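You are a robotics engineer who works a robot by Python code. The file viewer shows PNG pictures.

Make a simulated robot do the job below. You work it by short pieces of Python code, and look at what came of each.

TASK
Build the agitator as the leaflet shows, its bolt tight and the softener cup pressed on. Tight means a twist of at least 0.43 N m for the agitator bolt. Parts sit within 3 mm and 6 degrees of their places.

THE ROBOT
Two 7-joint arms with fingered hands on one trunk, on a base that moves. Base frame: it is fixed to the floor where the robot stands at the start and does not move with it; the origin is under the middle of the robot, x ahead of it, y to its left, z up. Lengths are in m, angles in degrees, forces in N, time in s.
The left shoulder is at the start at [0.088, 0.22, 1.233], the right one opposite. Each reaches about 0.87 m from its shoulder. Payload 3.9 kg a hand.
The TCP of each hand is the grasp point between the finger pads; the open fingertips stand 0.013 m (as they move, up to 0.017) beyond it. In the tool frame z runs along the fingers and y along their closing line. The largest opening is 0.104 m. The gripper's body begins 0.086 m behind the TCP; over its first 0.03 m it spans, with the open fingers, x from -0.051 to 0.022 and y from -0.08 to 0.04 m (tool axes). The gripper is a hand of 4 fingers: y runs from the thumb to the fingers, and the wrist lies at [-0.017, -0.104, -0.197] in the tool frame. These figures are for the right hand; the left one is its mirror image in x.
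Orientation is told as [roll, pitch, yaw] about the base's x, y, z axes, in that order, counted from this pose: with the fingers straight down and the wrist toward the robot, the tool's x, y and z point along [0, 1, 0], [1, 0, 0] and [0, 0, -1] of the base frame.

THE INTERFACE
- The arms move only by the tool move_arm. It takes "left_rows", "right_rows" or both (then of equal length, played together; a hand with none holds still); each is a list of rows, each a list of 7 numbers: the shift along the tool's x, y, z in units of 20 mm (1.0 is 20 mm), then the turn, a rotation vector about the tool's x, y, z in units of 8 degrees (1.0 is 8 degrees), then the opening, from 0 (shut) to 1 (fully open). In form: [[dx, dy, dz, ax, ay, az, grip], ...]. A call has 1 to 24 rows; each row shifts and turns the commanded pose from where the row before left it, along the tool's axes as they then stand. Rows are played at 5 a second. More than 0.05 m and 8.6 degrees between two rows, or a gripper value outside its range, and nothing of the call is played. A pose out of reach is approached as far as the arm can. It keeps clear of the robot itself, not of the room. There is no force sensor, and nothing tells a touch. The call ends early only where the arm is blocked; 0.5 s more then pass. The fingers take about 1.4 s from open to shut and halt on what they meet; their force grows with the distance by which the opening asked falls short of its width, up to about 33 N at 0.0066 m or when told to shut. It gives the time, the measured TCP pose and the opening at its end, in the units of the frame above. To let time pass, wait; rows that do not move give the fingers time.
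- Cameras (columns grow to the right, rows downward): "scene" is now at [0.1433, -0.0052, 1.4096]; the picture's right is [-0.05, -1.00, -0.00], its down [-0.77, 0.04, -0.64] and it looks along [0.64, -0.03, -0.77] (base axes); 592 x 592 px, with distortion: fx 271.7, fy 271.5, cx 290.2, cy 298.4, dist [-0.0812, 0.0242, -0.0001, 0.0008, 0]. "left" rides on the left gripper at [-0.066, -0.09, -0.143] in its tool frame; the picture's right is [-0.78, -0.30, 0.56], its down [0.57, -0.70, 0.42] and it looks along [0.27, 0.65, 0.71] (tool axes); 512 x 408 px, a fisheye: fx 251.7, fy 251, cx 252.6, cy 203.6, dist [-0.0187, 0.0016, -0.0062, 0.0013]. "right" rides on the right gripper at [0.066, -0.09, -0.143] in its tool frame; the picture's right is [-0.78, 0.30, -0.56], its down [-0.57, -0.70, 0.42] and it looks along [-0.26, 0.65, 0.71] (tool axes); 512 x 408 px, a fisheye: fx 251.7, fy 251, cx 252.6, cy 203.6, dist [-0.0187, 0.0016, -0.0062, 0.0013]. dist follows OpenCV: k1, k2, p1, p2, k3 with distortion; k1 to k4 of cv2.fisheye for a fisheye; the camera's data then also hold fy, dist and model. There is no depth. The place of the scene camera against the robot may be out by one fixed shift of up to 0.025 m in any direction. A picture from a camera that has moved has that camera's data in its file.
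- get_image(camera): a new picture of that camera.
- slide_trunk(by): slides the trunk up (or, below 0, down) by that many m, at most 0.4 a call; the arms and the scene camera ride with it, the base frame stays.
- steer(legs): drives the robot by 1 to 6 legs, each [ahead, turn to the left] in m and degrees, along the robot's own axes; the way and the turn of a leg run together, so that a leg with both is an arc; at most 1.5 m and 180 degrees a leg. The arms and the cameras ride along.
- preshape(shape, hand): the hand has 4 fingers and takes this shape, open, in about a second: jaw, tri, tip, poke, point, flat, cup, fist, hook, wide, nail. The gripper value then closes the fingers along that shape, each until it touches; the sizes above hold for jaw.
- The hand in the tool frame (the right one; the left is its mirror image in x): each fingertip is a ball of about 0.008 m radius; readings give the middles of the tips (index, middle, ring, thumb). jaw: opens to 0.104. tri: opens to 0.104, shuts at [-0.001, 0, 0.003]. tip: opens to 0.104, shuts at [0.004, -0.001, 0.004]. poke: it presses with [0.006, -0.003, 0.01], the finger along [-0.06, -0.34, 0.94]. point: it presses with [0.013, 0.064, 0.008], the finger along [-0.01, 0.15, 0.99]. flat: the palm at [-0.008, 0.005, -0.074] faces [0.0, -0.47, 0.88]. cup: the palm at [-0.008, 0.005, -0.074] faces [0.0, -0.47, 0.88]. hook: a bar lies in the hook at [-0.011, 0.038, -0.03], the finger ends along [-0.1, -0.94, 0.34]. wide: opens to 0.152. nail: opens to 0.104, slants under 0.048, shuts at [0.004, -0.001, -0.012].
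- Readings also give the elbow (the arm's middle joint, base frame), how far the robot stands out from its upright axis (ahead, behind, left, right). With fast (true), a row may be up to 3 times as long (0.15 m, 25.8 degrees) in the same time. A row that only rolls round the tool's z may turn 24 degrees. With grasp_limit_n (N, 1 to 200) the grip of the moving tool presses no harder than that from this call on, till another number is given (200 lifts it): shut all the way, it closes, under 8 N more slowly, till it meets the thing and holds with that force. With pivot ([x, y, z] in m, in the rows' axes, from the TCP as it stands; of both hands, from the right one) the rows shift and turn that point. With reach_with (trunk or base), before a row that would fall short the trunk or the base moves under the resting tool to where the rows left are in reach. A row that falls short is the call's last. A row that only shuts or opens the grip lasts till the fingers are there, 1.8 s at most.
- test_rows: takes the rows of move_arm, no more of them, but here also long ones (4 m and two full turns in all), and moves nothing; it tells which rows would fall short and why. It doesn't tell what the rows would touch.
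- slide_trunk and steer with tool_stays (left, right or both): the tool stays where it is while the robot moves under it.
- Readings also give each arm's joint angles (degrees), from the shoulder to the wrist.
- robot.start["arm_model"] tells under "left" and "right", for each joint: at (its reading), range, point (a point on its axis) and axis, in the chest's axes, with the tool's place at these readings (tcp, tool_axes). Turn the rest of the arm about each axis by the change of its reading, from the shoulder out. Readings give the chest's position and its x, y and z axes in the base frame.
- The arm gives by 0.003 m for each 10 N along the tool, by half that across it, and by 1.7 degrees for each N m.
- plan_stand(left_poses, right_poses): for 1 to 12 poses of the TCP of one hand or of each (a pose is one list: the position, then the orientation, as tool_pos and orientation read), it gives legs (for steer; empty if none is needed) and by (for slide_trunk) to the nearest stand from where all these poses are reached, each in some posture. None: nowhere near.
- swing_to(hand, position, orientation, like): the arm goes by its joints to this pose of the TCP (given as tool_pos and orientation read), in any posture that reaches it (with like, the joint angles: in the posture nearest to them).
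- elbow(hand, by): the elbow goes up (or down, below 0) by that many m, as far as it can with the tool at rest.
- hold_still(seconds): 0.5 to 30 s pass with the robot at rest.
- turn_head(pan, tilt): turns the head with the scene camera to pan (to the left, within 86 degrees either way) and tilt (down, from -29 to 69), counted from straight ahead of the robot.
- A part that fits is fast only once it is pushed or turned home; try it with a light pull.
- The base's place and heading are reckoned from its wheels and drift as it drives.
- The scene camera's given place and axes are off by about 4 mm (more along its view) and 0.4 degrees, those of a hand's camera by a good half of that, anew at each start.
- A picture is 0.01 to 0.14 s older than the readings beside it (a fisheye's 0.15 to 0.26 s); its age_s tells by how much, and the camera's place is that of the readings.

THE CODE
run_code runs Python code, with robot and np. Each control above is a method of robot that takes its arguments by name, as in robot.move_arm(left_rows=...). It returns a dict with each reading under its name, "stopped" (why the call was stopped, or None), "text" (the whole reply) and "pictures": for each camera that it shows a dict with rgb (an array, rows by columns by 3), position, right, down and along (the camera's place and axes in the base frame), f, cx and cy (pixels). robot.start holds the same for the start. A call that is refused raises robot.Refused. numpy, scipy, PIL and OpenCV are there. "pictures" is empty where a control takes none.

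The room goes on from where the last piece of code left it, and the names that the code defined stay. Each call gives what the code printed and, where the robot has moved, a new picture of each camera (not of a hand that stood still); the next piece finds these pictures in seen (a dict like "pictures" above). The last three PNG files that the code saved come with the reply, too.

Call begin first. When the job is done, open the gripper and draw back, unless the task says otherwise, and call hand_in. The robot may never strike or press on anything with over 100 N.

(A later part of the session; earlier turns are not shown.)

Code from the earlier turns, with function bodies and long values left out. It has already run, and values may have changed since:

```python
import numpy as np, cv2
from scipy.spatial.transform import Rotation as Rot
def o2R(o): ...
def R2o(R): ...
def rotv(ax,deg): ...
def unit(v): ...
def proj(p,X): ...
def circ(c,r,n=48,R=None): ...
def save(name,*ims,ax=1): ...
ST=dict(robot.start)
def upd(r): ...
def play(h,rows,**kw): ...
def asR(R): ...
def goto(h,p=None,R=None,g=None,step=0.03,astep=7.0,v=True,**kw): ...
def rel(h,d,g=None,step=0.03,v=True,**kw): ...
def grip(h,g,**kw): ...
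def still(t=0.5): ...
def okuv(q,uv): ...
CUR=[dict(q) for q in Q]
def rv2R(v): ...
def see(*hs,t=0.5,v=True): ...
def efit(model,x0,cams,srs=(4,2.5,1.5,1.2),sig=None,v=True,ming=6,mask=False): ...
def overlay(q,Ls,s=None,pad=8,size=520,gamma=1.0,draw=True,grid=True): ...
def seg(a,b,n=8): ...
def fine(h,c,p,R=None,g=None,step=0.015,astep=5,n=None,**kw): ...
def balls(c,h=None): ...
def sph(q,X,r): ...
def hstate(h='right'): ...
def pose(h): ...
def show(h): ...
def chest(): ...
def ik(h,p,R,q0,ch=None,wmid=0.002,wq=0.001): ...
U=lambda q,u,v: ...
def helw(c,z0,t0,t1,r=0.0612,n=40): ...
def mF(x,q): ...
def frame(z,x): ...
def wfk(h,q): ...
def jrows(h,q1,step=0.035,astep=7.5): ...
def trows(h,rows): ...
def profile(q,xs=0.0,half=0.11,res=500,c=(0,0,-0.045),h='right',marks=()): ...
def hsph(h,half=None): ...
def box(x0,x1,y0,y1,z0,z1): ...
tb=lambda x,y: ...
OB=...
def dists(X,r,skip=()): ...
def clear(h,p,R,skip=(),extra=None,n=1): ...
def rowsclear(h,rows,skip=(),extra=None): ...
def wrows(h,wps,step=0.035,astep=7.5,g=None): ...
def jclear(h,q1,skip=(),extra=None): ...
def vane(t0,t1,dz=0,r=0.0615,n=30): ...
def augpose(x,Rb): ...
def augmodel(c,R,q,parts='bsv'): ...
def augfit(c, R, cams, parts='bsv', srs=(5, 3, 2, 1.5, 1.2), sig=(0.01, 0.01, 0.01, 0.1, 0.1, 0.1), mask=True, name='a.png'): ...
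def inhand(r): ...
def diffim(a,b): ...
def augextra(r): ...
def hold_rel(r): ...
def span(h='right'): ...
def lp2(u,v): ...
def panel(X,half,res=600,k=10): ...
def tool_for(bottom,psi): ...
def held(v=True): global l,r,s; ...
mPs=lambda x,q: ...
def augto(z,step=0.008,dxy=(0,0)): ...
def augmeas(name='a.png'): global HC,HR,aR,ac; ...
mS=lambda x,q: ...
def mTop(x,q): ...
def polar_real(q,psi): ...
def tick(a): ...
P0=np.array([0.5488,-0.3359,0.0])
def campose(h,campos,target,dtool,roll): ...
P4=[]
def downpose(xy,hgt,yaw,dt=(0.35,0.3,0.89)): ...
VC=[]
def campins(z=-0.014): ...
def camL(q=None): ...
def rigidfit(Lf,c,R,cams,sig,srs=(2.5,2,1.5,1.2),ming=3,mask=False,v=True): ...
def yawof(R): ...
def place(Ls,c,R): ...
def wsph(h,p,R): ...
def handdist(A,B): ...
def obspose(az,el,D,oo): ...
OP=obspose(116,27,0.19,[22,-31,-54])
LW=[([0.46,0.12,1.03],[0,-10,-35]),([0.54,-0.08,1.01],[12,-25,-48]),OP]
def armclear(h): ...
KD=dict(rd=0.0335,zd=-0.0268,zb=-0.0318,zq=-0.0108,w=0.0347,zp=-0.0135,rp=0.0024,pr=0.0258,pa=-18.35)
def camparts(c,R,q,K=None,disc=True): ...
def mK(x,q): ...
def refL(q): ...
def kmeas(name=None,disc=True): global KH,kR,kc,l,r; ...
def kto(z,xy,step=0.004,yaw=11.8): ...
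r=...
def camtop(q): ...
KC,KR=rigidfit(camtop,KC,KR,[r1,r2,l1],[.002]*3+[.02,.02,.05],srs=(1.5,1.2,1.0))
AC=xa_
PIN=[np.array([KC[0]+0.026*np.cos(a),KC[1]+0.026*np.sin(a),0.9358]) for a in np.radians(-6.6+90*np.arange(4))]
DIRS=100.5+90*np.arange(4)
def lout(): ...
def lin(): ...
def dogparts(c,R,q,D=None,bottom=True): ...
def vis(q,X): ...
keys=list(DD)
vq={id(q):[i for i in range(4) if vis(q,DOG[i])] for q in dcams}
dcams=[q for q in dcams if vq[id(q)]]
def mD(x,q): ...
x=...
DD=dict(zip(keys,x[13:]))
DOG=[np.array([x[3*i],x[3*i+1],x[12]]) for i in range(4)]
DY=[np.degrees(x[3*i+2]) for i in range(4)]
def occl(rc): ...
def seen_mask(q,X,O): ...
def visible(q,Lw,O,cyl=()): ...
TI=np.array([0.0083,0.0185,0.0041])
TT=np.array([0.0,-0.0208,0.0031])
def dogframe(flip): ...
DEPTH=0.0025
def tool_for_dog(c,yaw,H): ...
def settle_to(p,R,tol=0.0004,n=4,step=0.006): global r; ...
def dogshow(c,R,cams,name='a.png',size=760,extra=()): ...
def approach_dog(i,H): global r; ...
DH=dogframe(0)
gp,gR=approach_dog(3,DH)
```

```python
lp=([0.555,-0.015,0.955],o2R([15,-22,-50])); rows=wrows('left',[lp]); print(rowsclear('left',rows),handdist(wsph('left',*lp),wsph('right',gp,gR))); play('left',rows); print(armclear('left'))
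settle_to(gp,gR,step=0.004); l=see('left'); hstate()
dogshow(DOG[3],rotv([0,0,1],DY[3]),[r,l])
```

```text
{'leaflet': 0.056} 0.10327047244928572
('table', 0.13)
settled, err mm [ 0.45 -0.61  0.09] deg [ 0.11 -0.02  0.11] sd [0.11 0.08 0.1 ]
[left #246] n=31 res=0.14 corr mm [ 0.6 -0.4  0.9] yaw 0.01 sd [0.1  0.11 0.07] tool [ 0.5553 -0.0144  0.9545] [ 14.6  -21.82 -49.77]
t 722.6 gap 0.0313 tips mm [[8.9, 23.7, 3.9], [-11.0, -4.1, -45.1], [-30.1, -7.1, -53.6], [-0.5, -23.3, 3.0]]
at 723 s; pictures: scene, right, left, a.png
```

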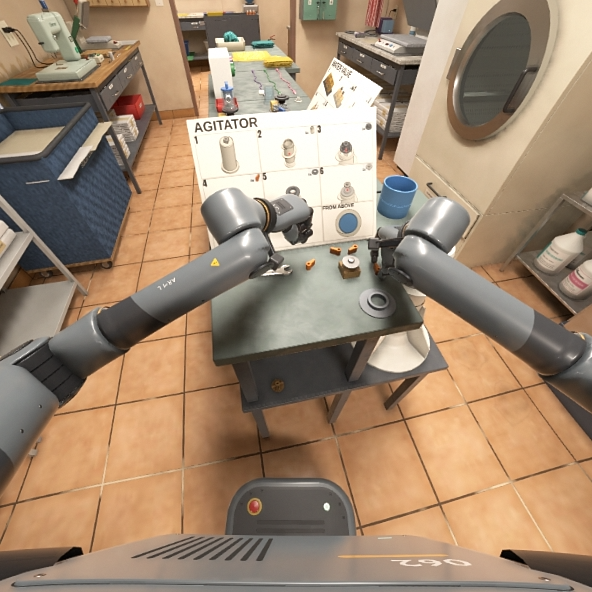

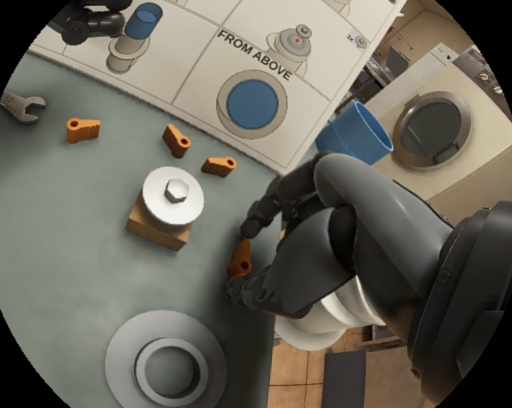

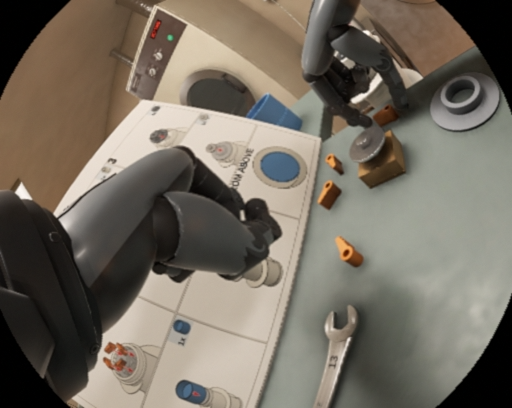

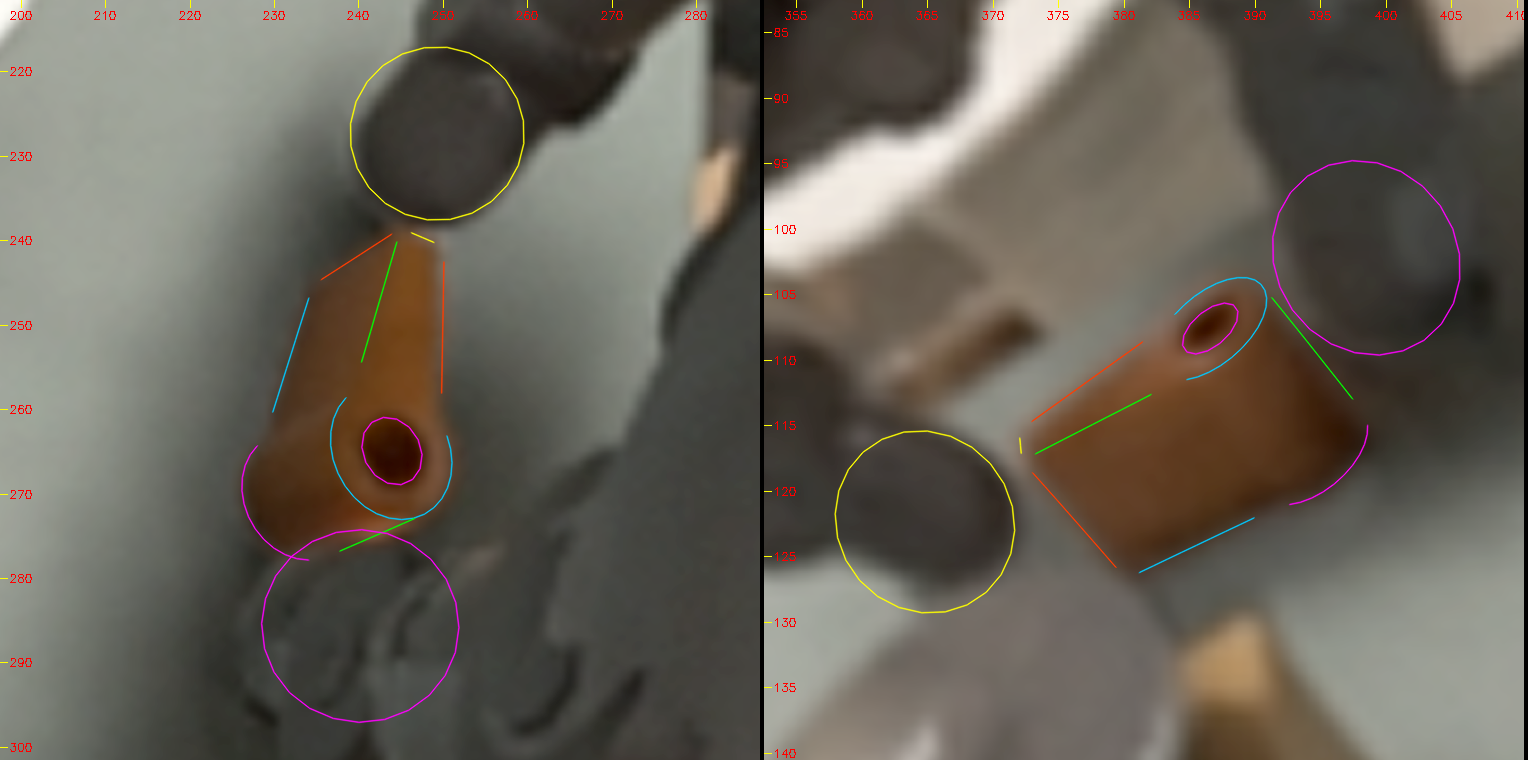

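```python
import inspect
print(DD,KD,DEPTH,TI,TT); print('DH',DH); print('LW',LW,'OP',OP)
grip('right',0.0,grasp_limit_n=3); still(1.0); hstate('right') if 'h' in inspect.signature(hstate).parameters else hstate()
r,l=see('right','left')
print(ST['right_fingertips'],ST['right_finger_gap'])
dogshow(DOG[3],rotv([0,0,1],DY[3]),[r,l])
```

```text
{'rh': np.float64(0.005954320948129942), 'ro': np.float64(0.002955246404297985), 'L': np.float64(0.02064555757367178), 'bl': np.float64(0.004471280900655925), 'br': np.float64(0.004316635090980048), 'tl': np.float64(0.002288855234347339), 'tr': np.float64(0.002288855234347339), 'H': np.float64(0.015223779436940157)} {'rd': 0.0336, 'zd': -0.0273, 'zb': -0.0327, 'zq': -0.0109, 'w': 0.0353, 'zp': -0.0135, 'rp': 0.0026, 'pr': 0.0256, 'pa': -18.8} 0.0025 [0.0083 0.0185 0.0041] [ 0.     -0.0208  0.0031]
DH (array([ 0.0026, -0.0083,  0.0009]), array([[ 0.2066,  0.9784,  0.0051],
       [ 0.9781, -0.2066,  0.0244],
       [ 0.0249,  0.    , -0.9997]]))
LW [([0.46, 0.12, 1.03], [0, -10, -35]), ([0.54, -0.08, 1.01], [12, -25, -48]), (array([ 0.6475, -0.2242,  0.9768]), array([[ 0.6367,  0.5038,  0.5838],
       [ 0.7011, -0.6935, -0.1661],
       [ 0.3211,  0.515 , -0.7948]]))] OP (array([ 0.6475, -0.2242,  0.9768]), array([[ 0.6367,  0.5038,  0.5838],
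       [ 0.7011, -0.6935, -0.1661],
       [ 0.3211,  0.515 , -0.7948]]))
right gap 0.0251 tips [[0.0077, 0.0183, 0.0045], [-0.0109, -0.0032, -0.0498], [-0.0301, -0.0064, -0.0575], [0.0003, -0.0208, 0.0039]]
t 724.7 gap 0.0251 tips mm [[7.7, 18.3, 4.5], [-10.9, -4.3, -51.1], [-30.1, -6.5, -58.9], [0.3, -20.8, 3.9]]
[right #247] n=35 res=0.06 corr mm [ 0.2 -0.1  0.2] yaw 0.04 sd [0.11 0.08 0.1 ] tool [ 0.5147 -0.2049  0.8972] [ 0.41 -1.41 -0.92]
[left #248] n=31 res=0.13 corr mm [ 0.6 -0.4  0.9] yaw 0.01 sd [0.1  0.11 0.07] tool [ 0.5553 -0.0144  0.9545] [ 14.6  -21.82 -49.77]
[[0.0077, 0.0183, 0.0045], [-0.0109, -0.0043, -0.0511], [-0.0301, -0.0065, -0.0589], [0.0003, -0.0208, 0.0039]] 0.0251
at 725 s; pictures: scene, right, a.png
```

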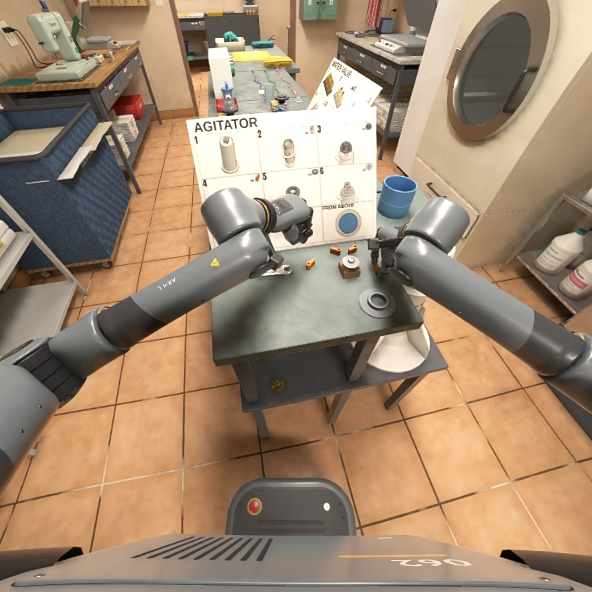

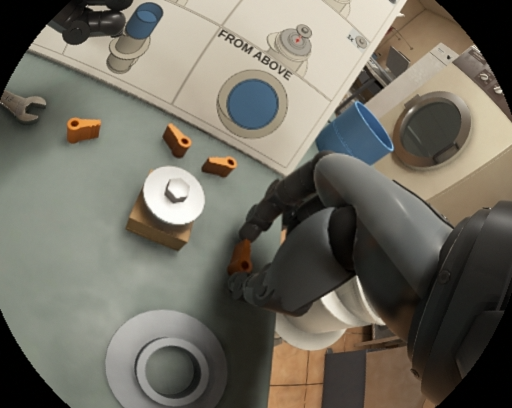

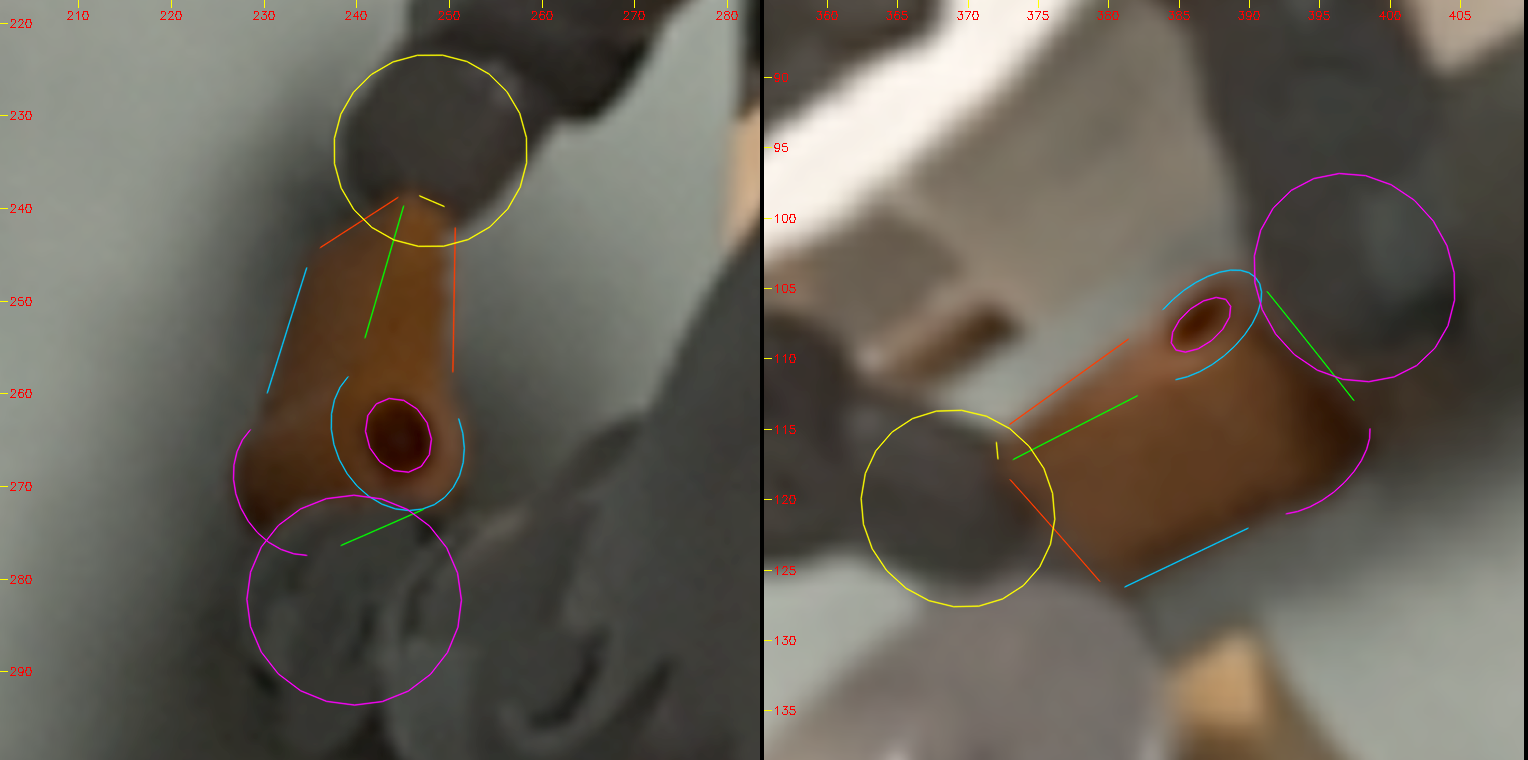

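```python
c_in=r['tR'].T@(DOG[3]-r['tp']); R_in=r['tR'].T@rotv([0,0,1],DY[3])
rel('right',[0,0,0.005],step=0.003); still(1.5)
r,l=see('right','left'); hstate()
c=r['tp']+r['tR']@c_in; R=r['tR']@R_in
def dogfit(c,R,cams,bottom=True,cyl=(),sig=(0.003,)*3+(8,8,8),v=True,srs=(2.5,2,1.5,1.2)):
    O=occl(r); L0={}
    for q in cams:
        Lw=visible(q,place(dogparts(c,R,q,bottom=bottom),c,R),O,cyl); L0[id(q)]=[(L-c)@R for L in Lw]
    return rigidfit(lambda q:L0[id(q)],c,R,cams,sig,srs=srs,v=v)
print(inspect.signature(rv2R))
dogshow(c,R,[r,l])
```

```text
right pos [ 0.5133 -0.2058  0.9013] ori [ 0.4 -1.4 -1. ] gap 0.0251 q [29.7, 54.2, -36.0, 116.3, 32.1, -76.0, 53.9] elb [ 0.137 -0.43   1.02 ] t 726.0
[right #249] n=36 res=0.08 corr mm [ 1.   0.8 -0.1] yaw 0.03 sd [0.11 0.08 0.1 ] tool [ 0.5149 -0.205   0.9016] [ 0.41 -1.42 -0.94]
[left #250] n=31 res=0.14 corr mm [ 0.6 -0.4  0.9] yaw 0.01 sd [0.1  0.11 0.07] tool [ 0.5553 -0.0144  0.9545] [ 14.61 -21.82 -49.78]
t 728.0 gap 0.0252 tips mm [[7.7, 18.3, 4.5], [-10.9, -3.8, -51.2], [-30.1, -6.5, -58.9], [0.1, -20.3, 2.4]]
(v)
at 728 s; pictures: scene, right, a.png
```

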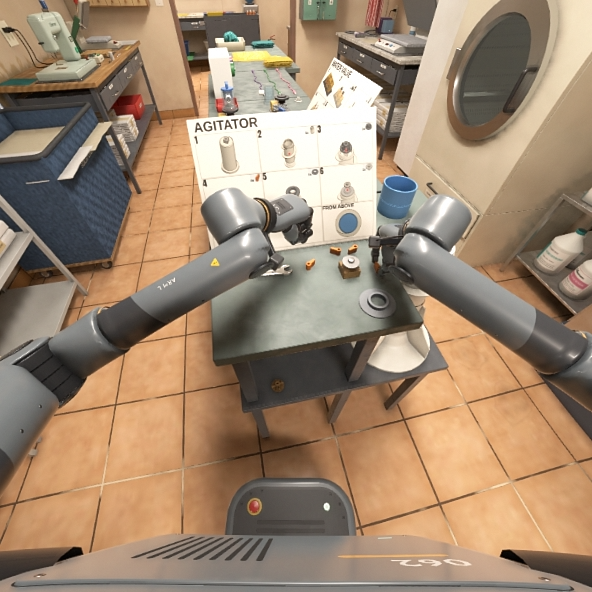

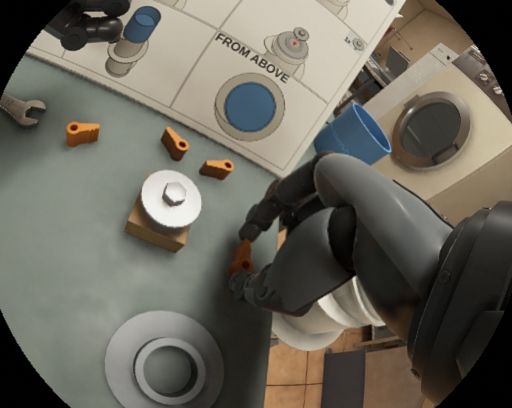

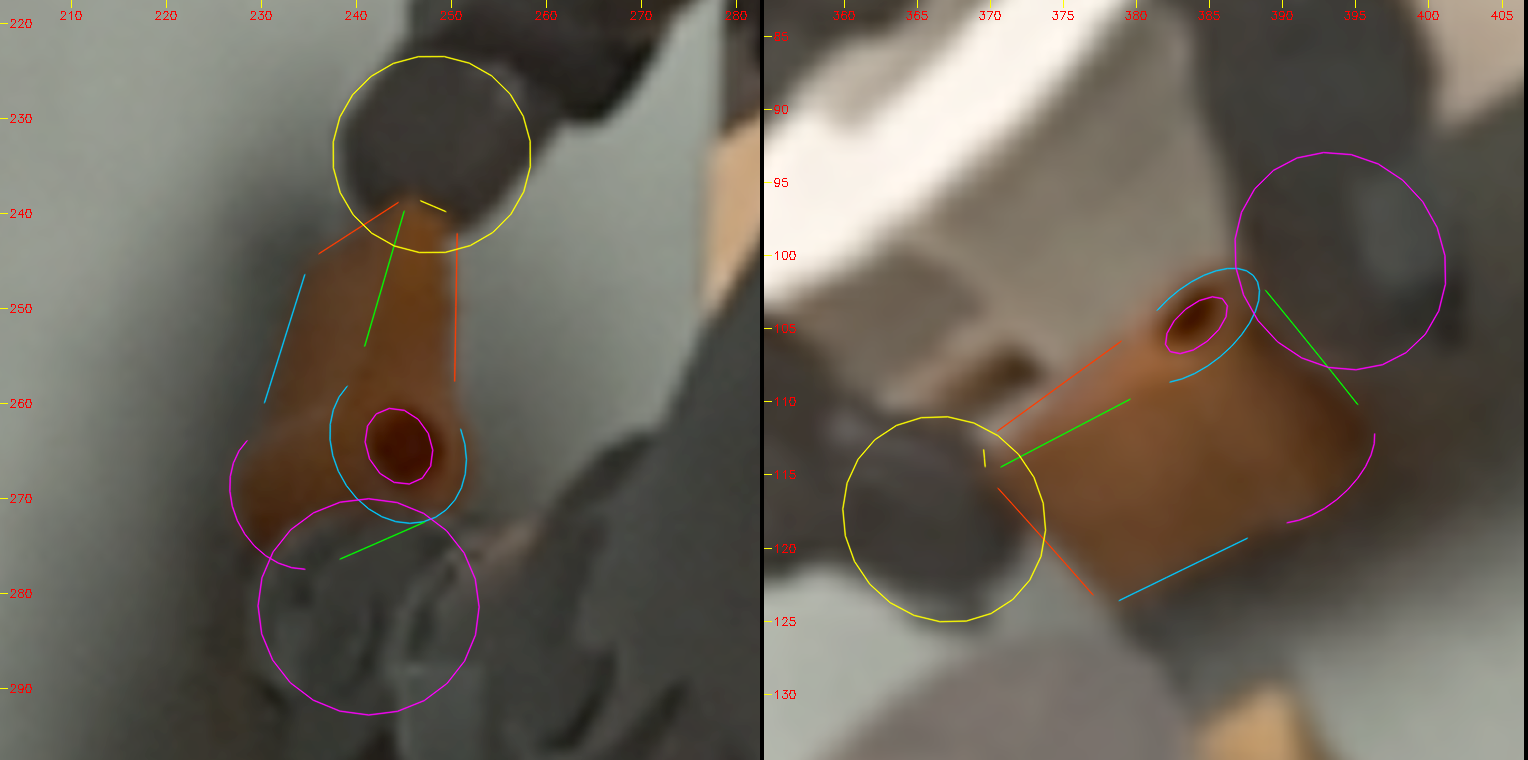

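```python
for i in range(3):
    still(2.0); hstate()
r,l=see('right','left')
c=r['tp']+r['tR']@c_in; R=r['tR']@R_in
c1,R1=dogfit(c,R,[r,l],sig=(0.003,)*3+(8,8,8))
print('dc mm',((c1-c)*1000).round(2),'axis',R1[:,2].round(3),'yaw',np.degrees(np.arctan2(R1[1,0],R1[0,0])))
print(rv2R(np.array([0,0,10.])))
dogshow(c1,R1,[r,l])
```

```text
t 730.0 gap 0.0252 tips mm [[7.7, 18.3, 4.5], [-10.9, -3.8, -51.2], [-30.1, -6.5, -58.9], [0.1, -20.3, 2.4]]
t 732.0 gap 0.0252 tips mm [[7.7, 18.3, 4.5], [-10.9, -3.8, -51.2], [-30.1, -6.5, -58.9], [0.1, -20.3, 2.4]]
t 734.0 gap 0.0248 tips mm [[7.7, 18.3, 4.5], [-10.9, -3.8, -51.2], [-30.1, -6.5, -58.9], [-0.2, -20.4, 2.8]]
[right #251] n=36 res=0.08 corr mm [ 1.   0.8 -0.1] yaw 0.03 sd [0.11 0.08 0.1 ] tool [ 0.5149 -0.205   0.9016] [ 0.41 -1.43 -0.94]
[left #252] n=31 res=0.15 corr mm [ 0.6 -0.4  0.9] yaw 0.01 sd [0.1  0.11 0.07] tool [ 0.5553 -0.0144  0.9545] [ 14.61 -21.82 -49.78]
fit [ 0.5067 -0.2019  0.9007 -0.0114  0.0495  0.0243] sd*1000 [ 0.23  0.21  0.26 17.22 17.98 16.2 ] n 109 / 133 med 0.16
dc mm [ 0.19 -0.13 -0.  ] axis [0.049 0.012 0.999] yaw 12.280251170583957
[[-0.8391  0.544   0.    ]
 [-0.544  -0.8391  0.    ]
 [ 0.      0.      1.    ]]
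at 735 s; pictures: scene, a.png
```

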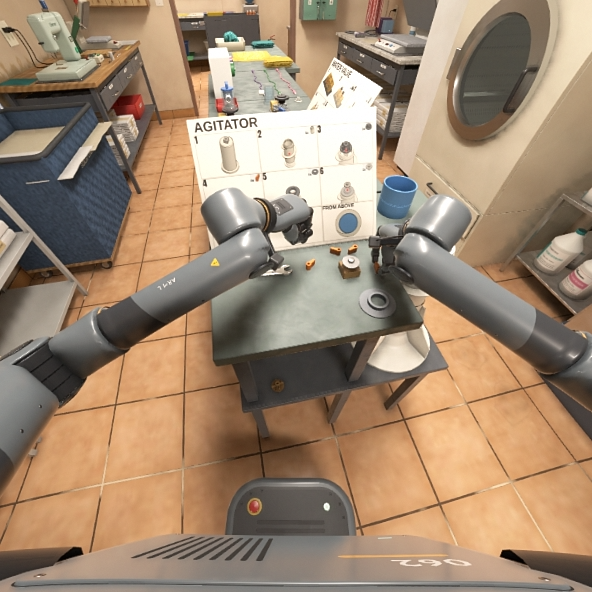

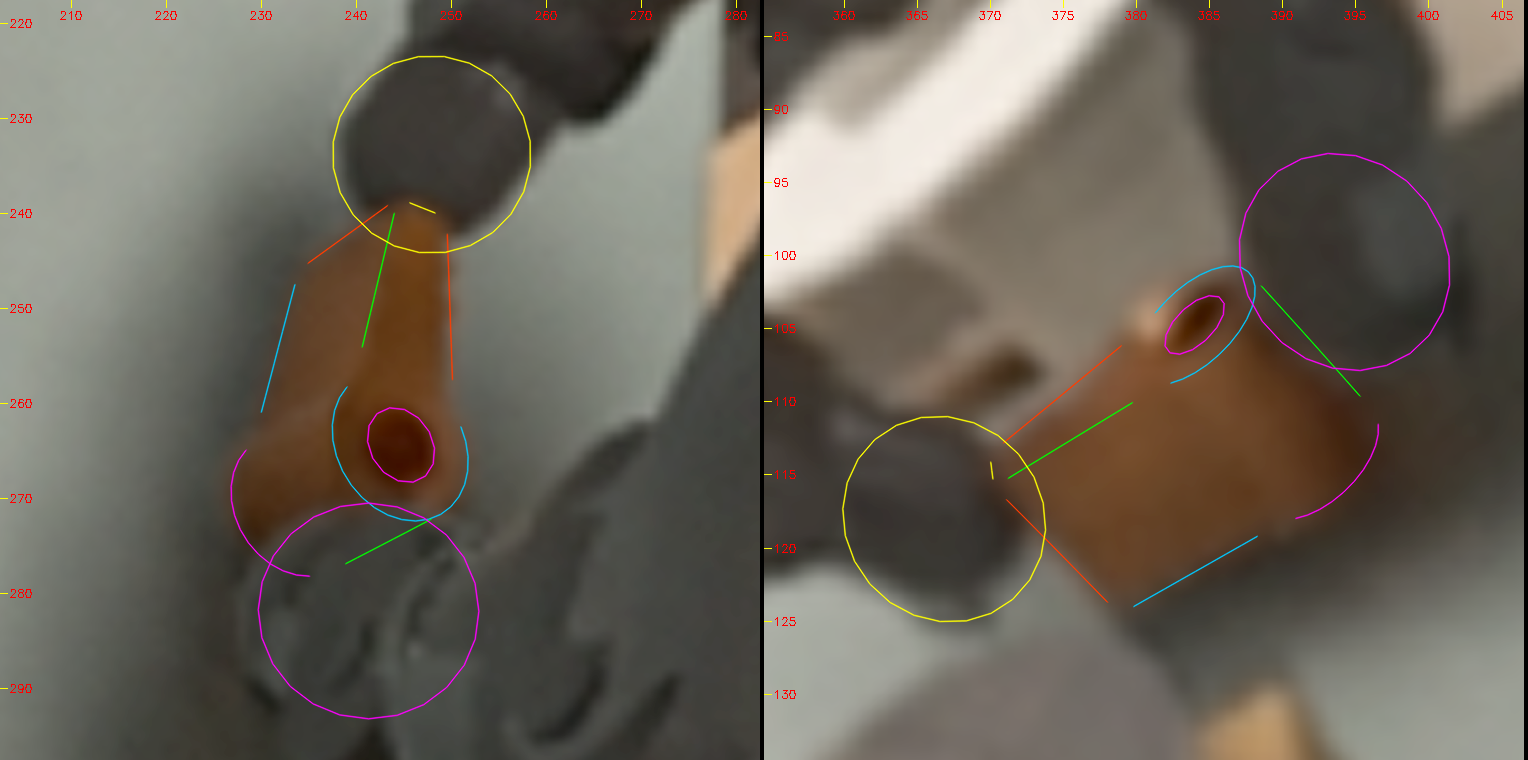

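```python
def inhand(c,R): return (r['tR'].T@(c-r['tp']),r['tR'].T@R)
HH=inhand(c1,R1); print(HH)
print(PIN,DIRS)
def carryd(h,wps,step=0.015,astep=4,tol=0.003):
    t0=np.array(ST[h+'_fingertips'])[[0,3]]; d0=np.linalg.norm(t0[0]-t0[1])
    for p,oo in wps:
        goto(h,p,oo,step=step,astep=astep,v=False); e=np.linalg.norm(pose(h)[0]-np.array(p))
        t=np.array(ST[h+'_fingertips'])[[0,3]]; d=np.linalg.norm(t[0]-t[1])
        print('at',ST[h+'_tool_pos'],ST[h+'_orientation'],'tips',(t*1000).round(1).tolist(),'d %.1f'%(d*1000),'q',ST[h+'_joint angles'],'elb',ST[h+'_elbow'])
        if abs(d-d0)>tol: raise RuntimeError('pinch changed')
        if e>0.008: raise RuntimeError('fell short')
k=3
pT,RT=tool_for_dog([PIN[k][0],PIN[k][1],0.9358+0.0152+0.02],DIRS[k],HH); print(pT,R2o(RT))
p0,R0=pose('right')
wps=[([p0[0],p0[1],0.93],R0),([p0[0],p0[1],0.985],RT),([pT[0],pT[1],0.985],RT),(pT,RT)]
rows=wrows('right',wps,step=0.03); print(rowsclear('right',rows,skip=('table','boss','auger','post'))); print(trows('right',rows))
```

```text
(array([ 0.003 , -0.0082,  0.0006]), array([[ 0.2278,  0.9735,  0.02  ],
       [ 0.9707, -0.2287,  0.0737],
       [ 0.0763,  0.0026, -0.9971]]))
[array([ 0.5743, -0.339 ,  0.9358]), array([ 0.5515, -0.3102,  0.9358]), array([ 0.5227, -0.333 ,  0.9358]), array([ 0.5455, -0.3618,  0.9358])] [100.5 190.5 280.5 370.5]
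[ 0.5535 -0.3652  0.9722] [ 1.1482 -4.2252 -2.7546]
{'bolt': 0.032, 'ring': 0.115, 'leaflet': 0.122, 'side': 0.114}
10 every row is in reach
None
at 735 s; pictures: scene
```

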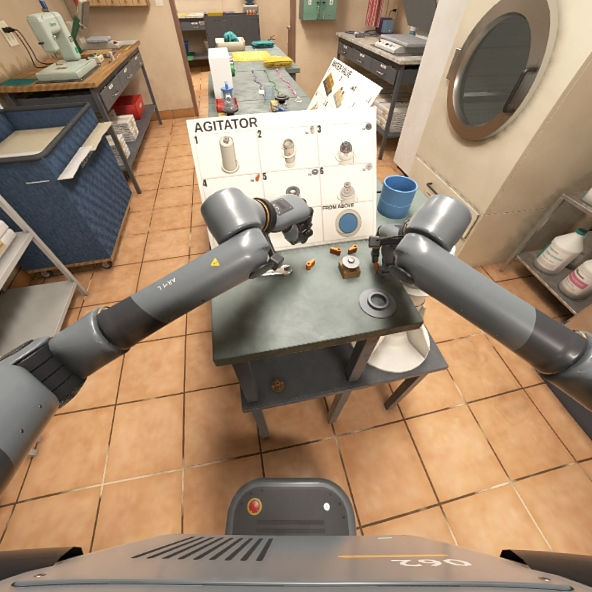

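```python
carryd('right',wps,step=0.012,astep=3)
lin()
r,l=see('right','left',t=1.0); hstate()
c=r['tp']+r['tR']@HH[0]; R=r['tR']@HH[1]
CYL=[(KC,0.0157,0.9,0.9483)]
c1,R1=dogfit(c,R,[r,l],sig=(0.002,)*3+(.1,.1,.1),cyl=CYL)
print('dc mm',((c1-c)*1000).round(2),'axis',R1[:,2].round(3),'yaw',np.degrees(np.arctan2(R1[1,0],R1[0,0])))
def both(c,R,cams,name='a.png',size=760):
    save(name,*[overlay(q,place(dogparts(c,R,q),c,R)+visible(q,place(camparts(KC,KR,q,disc=False),KC,KR),occl(r),CYL),size=size,gamma=0.75,pad=6) for q in cams])
both(c1,R1,[r,l])
```

```text
at [0.5131, -0.2036, 0.9293] [0.0, 0.0, 0.3] tips [[7.7, 18.3, 4.5], [-0.2, -20.4, 2.8]] d 39.5 q [32.9, 54.7, -34.1, 117.0, 36.9, -80.0, 51.9] elb [0.147, -0.4325, 1.0317]
at [0.5152, -0.2041, 0.986] [0.6, -2.4, -1.9] tips [[7.7, 18.3, 4.5], [-0.2, -20.4, 2.8]] d 39.5 q [36.2, 55.8, -30.1, 119.8, 39.4, -85.3, 53.6] elb [0.1572, -0.4349, 1.0463]
at [0.5572, -0.3645, 0.9847] [0.9, -3.2, -1.5] tips [[7.7, 18.3, 4.5], [0.2, -21.6, 1.6]] d 40.7 q [29.1, 65.4, -17.7, 104.4, 52.8, -70.9, 32.6] elb [0.1179, -0.472, 1.0706]
at [0.553, -0.3643, 0.9742] [0.7, -2.6, -1.4] tips [[7.7, 18.3, 4.5], [0.2, -21.6, 1.6]] d 40.7 q [27.6, 65.3, -17.8, 104.9, 52.2, -70.3, 33.0] elb [0.1108, -0.4707, 1.0657]
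left pos [ 0.6487 -0.2226  0.9763] ori [ 20.8 -30.2 -52.6] gap 0.0 q [66.9, 1.4, -56.5, 55.0, 9.7, -31.7, 31.7] elb [0.262 0.149 1.051] t 743.8
('bolt', 0.117)
[right #253] n=10 res=0.47 corr mm [-3.   0.3 -1.5] yaw 0.07 sd [0.36 0.33 0.37] tool [ 0.5514 -0.364   0.9722] [ 0.41 -1.93 -0.99]
[left #254] n=9 res=0.09 corr mm [-0.6  0.8  0.3] yaw 0.01 sd [0.33 0.11 0.12] tool [ 0.6486 -0.2236  0.9777] [ 20.19 -29.72 -51.61]
t 744.8 gap 0.0257 tips mm [[7.7, 18.3, 4.5], [-10.9, -3.8, -51.2], [-30.1, -6.5, -58.9], [0.2, -21.6, 1.6]]
fit [ 0.5431 -0.361   0.9711  0.0068 -0.0314 -0.0054] sd*1000 [ 0.13  0.12  0.11 11.43 10.31 10.51] n 118 / 138 med 0.18
dc mm [-0.32 -0.24 -0.02] axis [-0.015 -0.002  1.   ] yaw 10.927690340879565
at 745 s; pictures: scene, right, left, a.png
```

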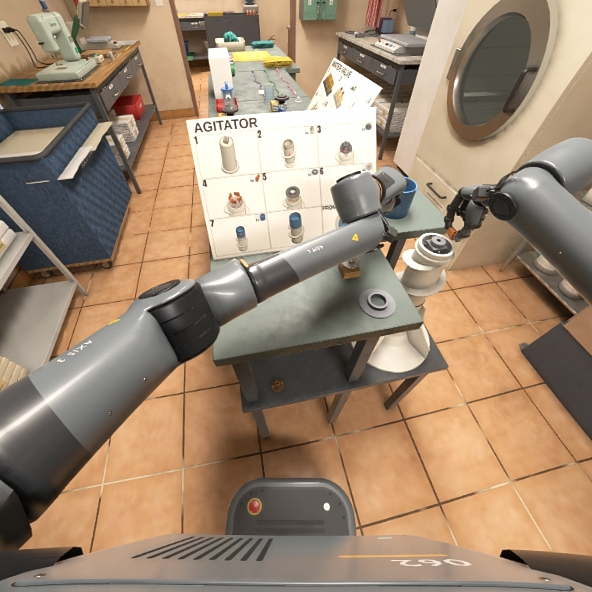

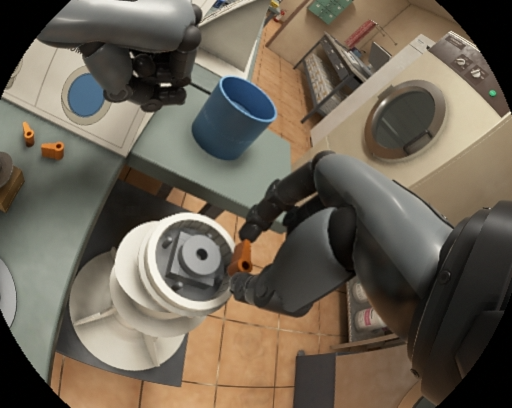

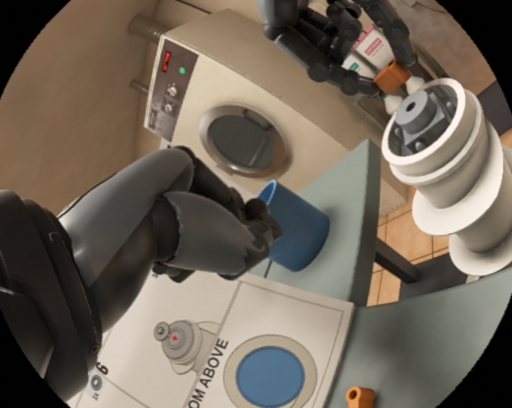

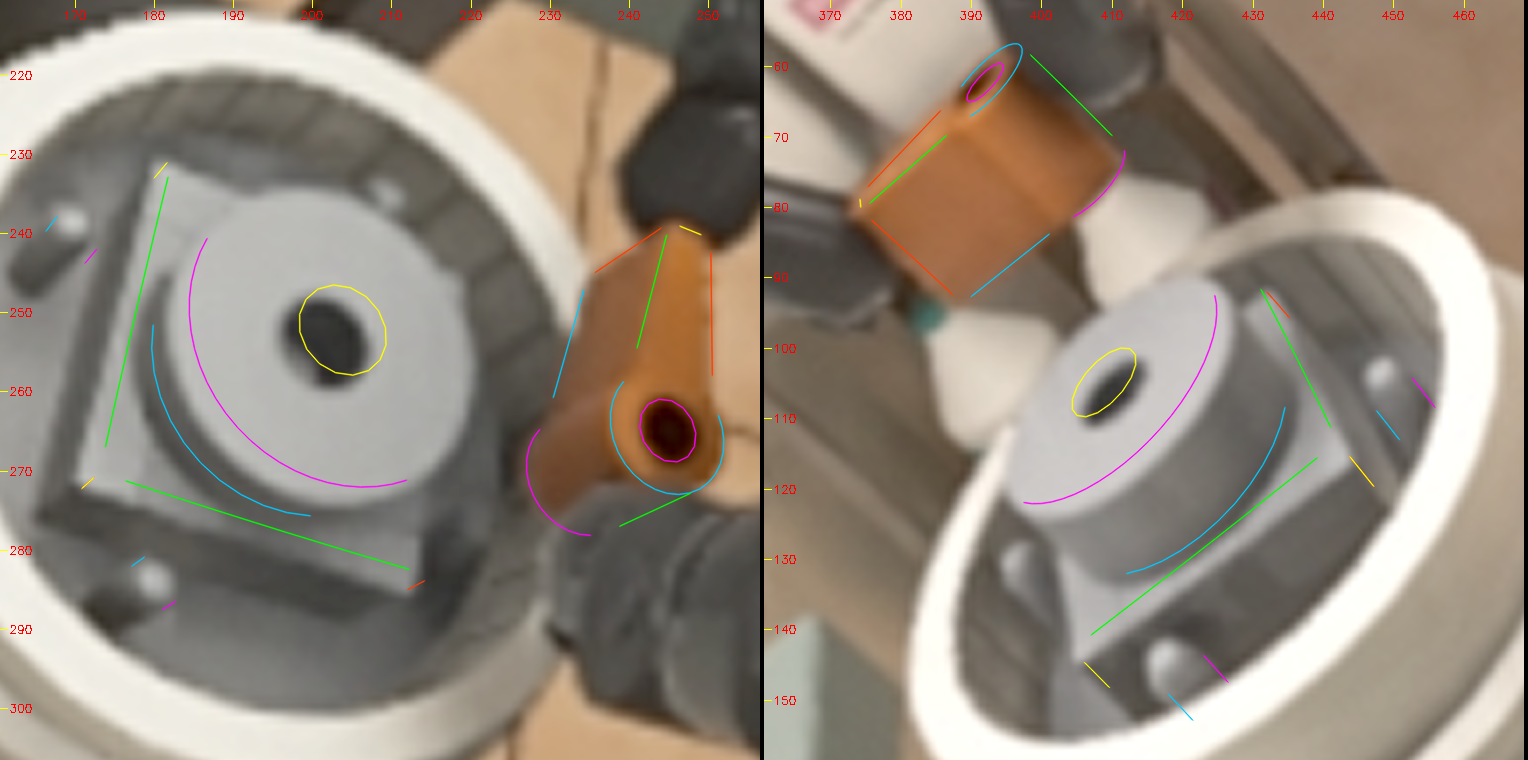

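```python
print(KC,AC)
def camfit(cams,c=None,R=None,sig=(0.003,)*3+(.05,.05,.05),extraO=None):
    c=KC if c is None else c; R=KR if R is None else R
    O=occl(r); L0={}
    for q in cams:
        Lw=visible(q,place(camparts(c,R,q,disc=False),c,R),O,[(c,0.0150,0.9,c[2]-0.0005)]); L0[id(q)]=[(L-c)@R for L in Lw]
    return rigidfit(lambda q:L0[id(q)],c,R,cams,sig,srs=(4,2.5,1.5,1.2))
kc,kR=camfit([r,l]); print(kc,(kc-KC)*1000,kR[:,2],np.degrees(np.arctan2(kR[1,0],kR[0,0])))
rim=[circ(AC,0.0346,60),circ(AC,0.0412,60)]
save('a.png',*[overlay(q,place(camparts(kc,kR,q,disc=False),kc,kR)+rim,size=760,gamma=0.75,pad=6) for q in (r,l)])
```

```text
[ 0.5485 -0.336   0.9483] [ 0.5491 -0.337   0.9365]
fit [ 0.5474 -0.3346  0.9473 -0.0225  0.0021 -0.0357] sd*1000 [0.09 0.11 0.13 6.63 6.24 6.13] n 173 / 216 med 0.3
[ 0.5474 -0.3346  0.9473] [-1.1079  1.434  -0.9232] [0.0016 0.0301 0.9995] 9.94084474576106
at 745 s; pictures: a.png
```

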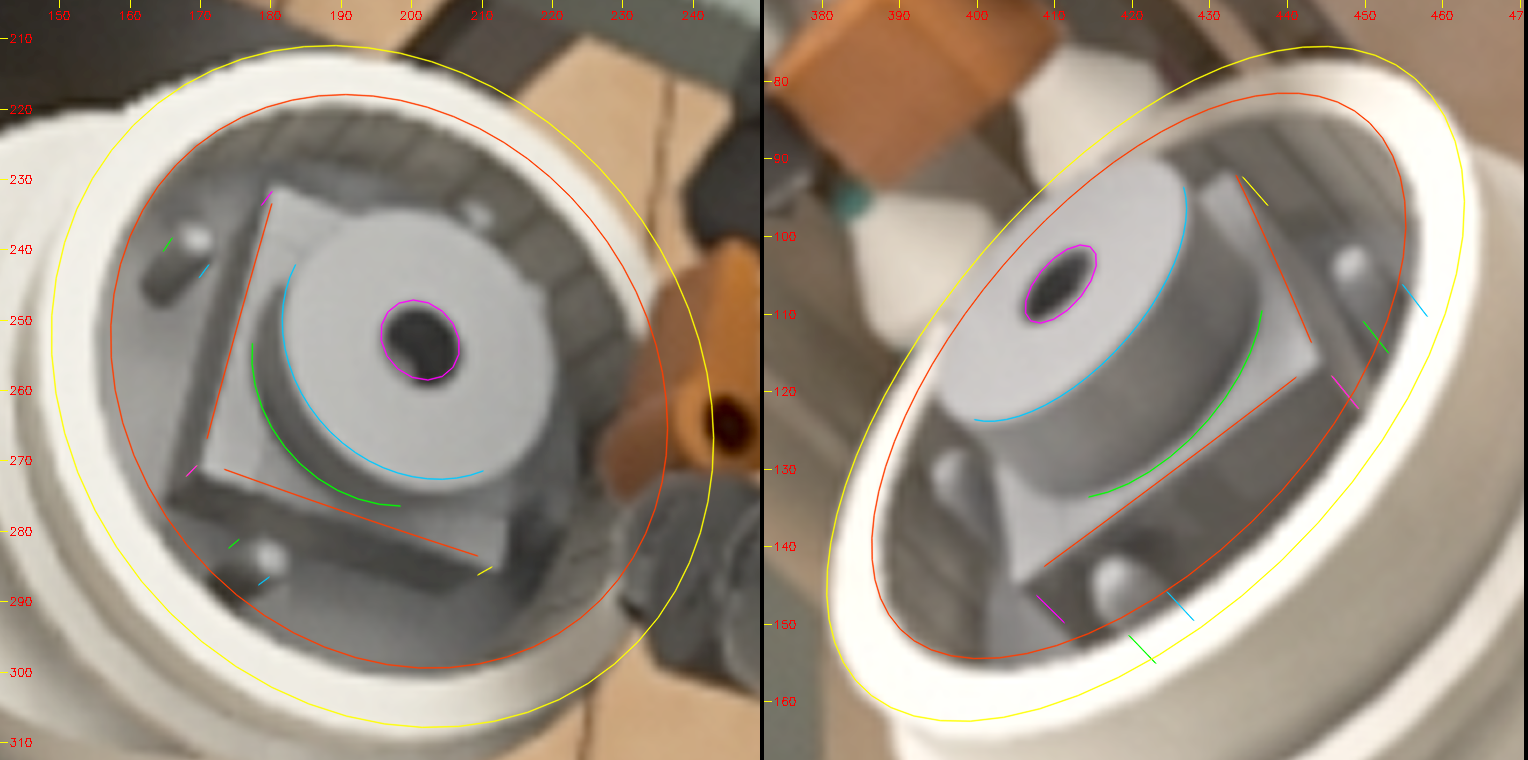

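```python
PLACED=[]   # (c,R) of seated dogs
def dogsph(c,R):
    S=[]
    for z in np.linspace(-0.003,-0.012,4):
        for x,rad in ((0,0.0068),(0.006,0.0055),(0.011,0.005),(0.015,0.0045),(0.019,0.004)):
            S.append([*(c+R@np.array([x,0,z])),rad])
    for x,rad in ((0,0.0062),(0.006,0.005),(0.011,0.004),(0.015,0.004),(0.019,0.003)): S.append([*(c+R@np.array([x,0,-0.001])),rad])
    S=np.array(S); return S[:,:3],S[:,3]
def cat(*Os): return np.concatenate([o[0] for o in Os]),np.concatenate([o[1] for o in Os])
def localL(q,O):
    Q_={'position':q['position']-KC}
    L=place(camparts(KC,KR,q,disc=False)[:3],KC,KR)
    w=KD['w']/2; d=KR.T@(q['position']-KC)
    for k in range(4):
        Rk=rotv([0,0,1],90*k)
        if (d-Rk[:,0]*w)@Rk[:,0]>0.02: L+=place([seg([w,-w*0.85,KD['zq']],[w,w*0.85,KD['zq']],10)@Rk.T],KC,KR)
    L+=[circ(AC,0.0346,48),circ(AC,0.0412,48)]
    return visible(q,L,O,[(KC,0.0150,0.9,KC[2]-0.0005)])
def local(q,O=None,v=True):
    O=occl(r) if O is None else O
    L0=localL(q,O)
    x=efit(lambda x,qq:[L+x for L in L0],[0,0,0],[q],srs=(4,2.5,1.5,1.2),sig=(0.002,)*3,v=v,ming=4)
    q=dict(q); q['position']=q['position']-x; q['tp']=q['tp']-x; return q
O=cat(occl(r),dogsph(c1,R1))
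r2,l2=local(r,O),local(l,O)
save('a.png',*[overlay(q,localL(q,O)+[sph(q,p_,0.0005) for p_ in PIN],size=760,gamma=0.75,pad=6) for q in (r2,l2)])
```

```text
fit [-0.0018  0.001  -0.0009] sd*1000 [0.13 0.07 0.27] n 143 / 145 med 0.22
fit [-0.0006  0.0015 -0.0011] sd*1000 [0.13 0.25 0.16] n 152 / 156 med 0.29
at 745 s; pictures: a.png
```

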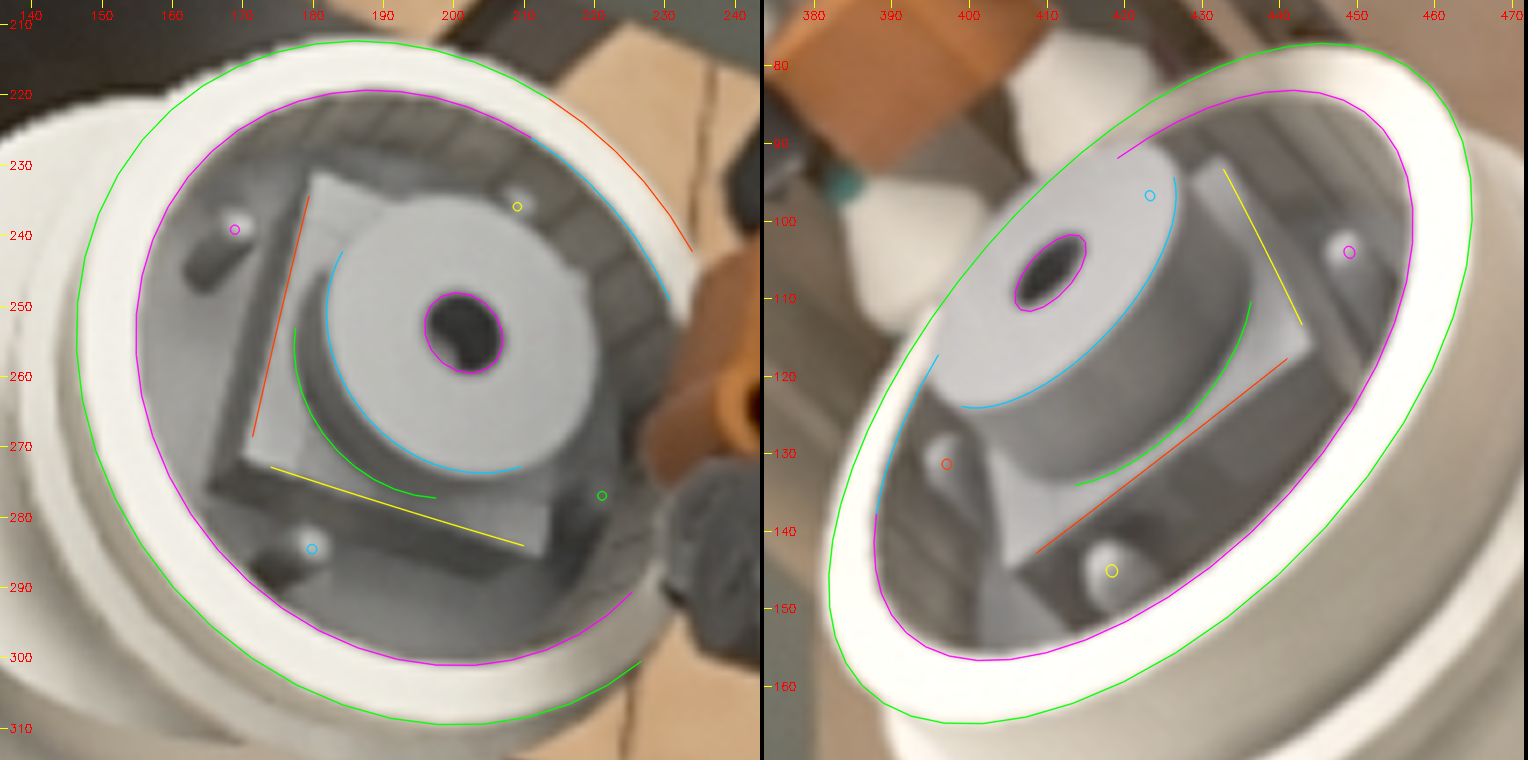

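```python
DLOC=np.array([-0.0012,0.0012,-0.001])
def local(q,O=None,v=False):
    O=occl(r) if O is None else O
    L0=[L+DLOC for L in localL(dict(q,position=q['position']-DLOC),O)]
    x=efit(lambda x,qq:[L+x for L in L0],[0,0,0],[q],srs=(4,2.5,1.5,1.2),sig=(0.001,)*3,v=v,ming=4)+DLOC
    q=dict(q); q['position']=q['position']-x; q['tp']=q['tp']-x; q['loc']=x; return q
def meas(k,fit=True,name='a.png',t=0.6,bottom=True):
    """dog in hand against pin k"""
    global r,l,HH,cD,RD
    r,l=see('right','left',t=t,v=False)
    r0=dict(r,tp=r['tp']-DLOC); c=r0['tp']+r['tR']@HH[0]; R=r['tR']@HH[1]
    O=cat(occl(r0),dogsph(c,R),*[dogsph(*d) for d in PLACED])
    r,l=local(r,O),local(l,O); c=r['tp']+r['tR']@HH[0]; R=r['tR']@HH[1]
    if fit:
        c1,R1=dogfit(c,R,[r,l],sig=(0.001,)*3+(.06,.06,.06),cyl=CYL,bottom=bottom,v=False)
        print('in-hand change mm',((c1-c)*1000).round(2),'deg',np.degrees(Rot.from_matrix(R1@R.T).as_rotvec()).round(1)); c,R=c1,R1; HH=inhand(c,R)
    cD,RD=c,R; b=c-R[:,2]*DD['H']
    print('loc',(r['loc']*1000).round(1),(l['loc']*1000).round(1))
    print('hole bottom - pin tip mm',((b-PIN[k])*1000).round(2),'axis',R[:,2].round(3),'yaw err %.1f'%((np.degrees(np.arctan2(R[1,0],R[0,0]))-DIRS[k]+180)%360-180),'balls z',[round(balls(r)[i][2],4) for i in (0,3)]); hstate()
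    save(name,*[overlay(q,place(dogparts(c,R,q,bottom=bottom),c,R)+[circ(b,0.003,12),sph(q,PIN[k],0.0005)]+localL(q,O)[:4],size=760,gamma=0.75,pad=6) for q in (r,l)])
def dogto(k,h,step=0.005,dxy=(0,0),dyaw=0,rot=True):
    """hole bottom h above the pin tip"""
    if rot: p,R=tool_for_dog(PIN[k]+[dxy[0],dxy[1],DD['H']+h],DIRS[k]+dyaw,HH)
    else:
        R=r['tR']; p=r['tp']+(PIN[k]+[dxy[0],dxy[1],h]-(cD-RD[:,2]*DD['H']))
    fine('right',r,p,R,step=step,astep=2)
meas(3,t=0); dogto(3,0.004); meas(3)
```

```text
in-hand change mm [-0.5  -0.13  0.2 ] deg [ 0.5 -2.1 -0.3]
loc [-1.8  1.  -1. ] [-0.6  1.5 -1.1]
hole bottom - pin tip mm [-0.55  0.06 21.27] axis [-0.02  -0.004  1.   ] yaw err 0.4 balls z [np.float64(0.9699), np.float64(0.9703)]
t 744.8 gap 0.0257 tips mm [[7.7, 18.3, 4.5], [-10.9, -3.8, -51.2], [-30.1, -6.5, -58.9], [0.2, -21.6, 1.6]]
in-hand change mm [-0.18  1.    0.08] deg [-1.7 -0.9 -1.7]
loc [-2.4  0.7 -0.5] [-0.7  1.6 -1.1]
hole bottom - pin tip mm [0.11 1.11 3.41] axis [-0.019  0.034  0.999] yaw err -1.8 balls z [np.float64(0.9514), np.float64(0.9521)]
t 746.6 gap 0.0245 tips mm [[7.7, 18.3, 4.5], [-10.9, -3.8, -51.2], [-30.1, -6.5, -58.9], [-0.2, -20.2, 2.2]]
at 747 s; pictures: scene, right, a.png
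```

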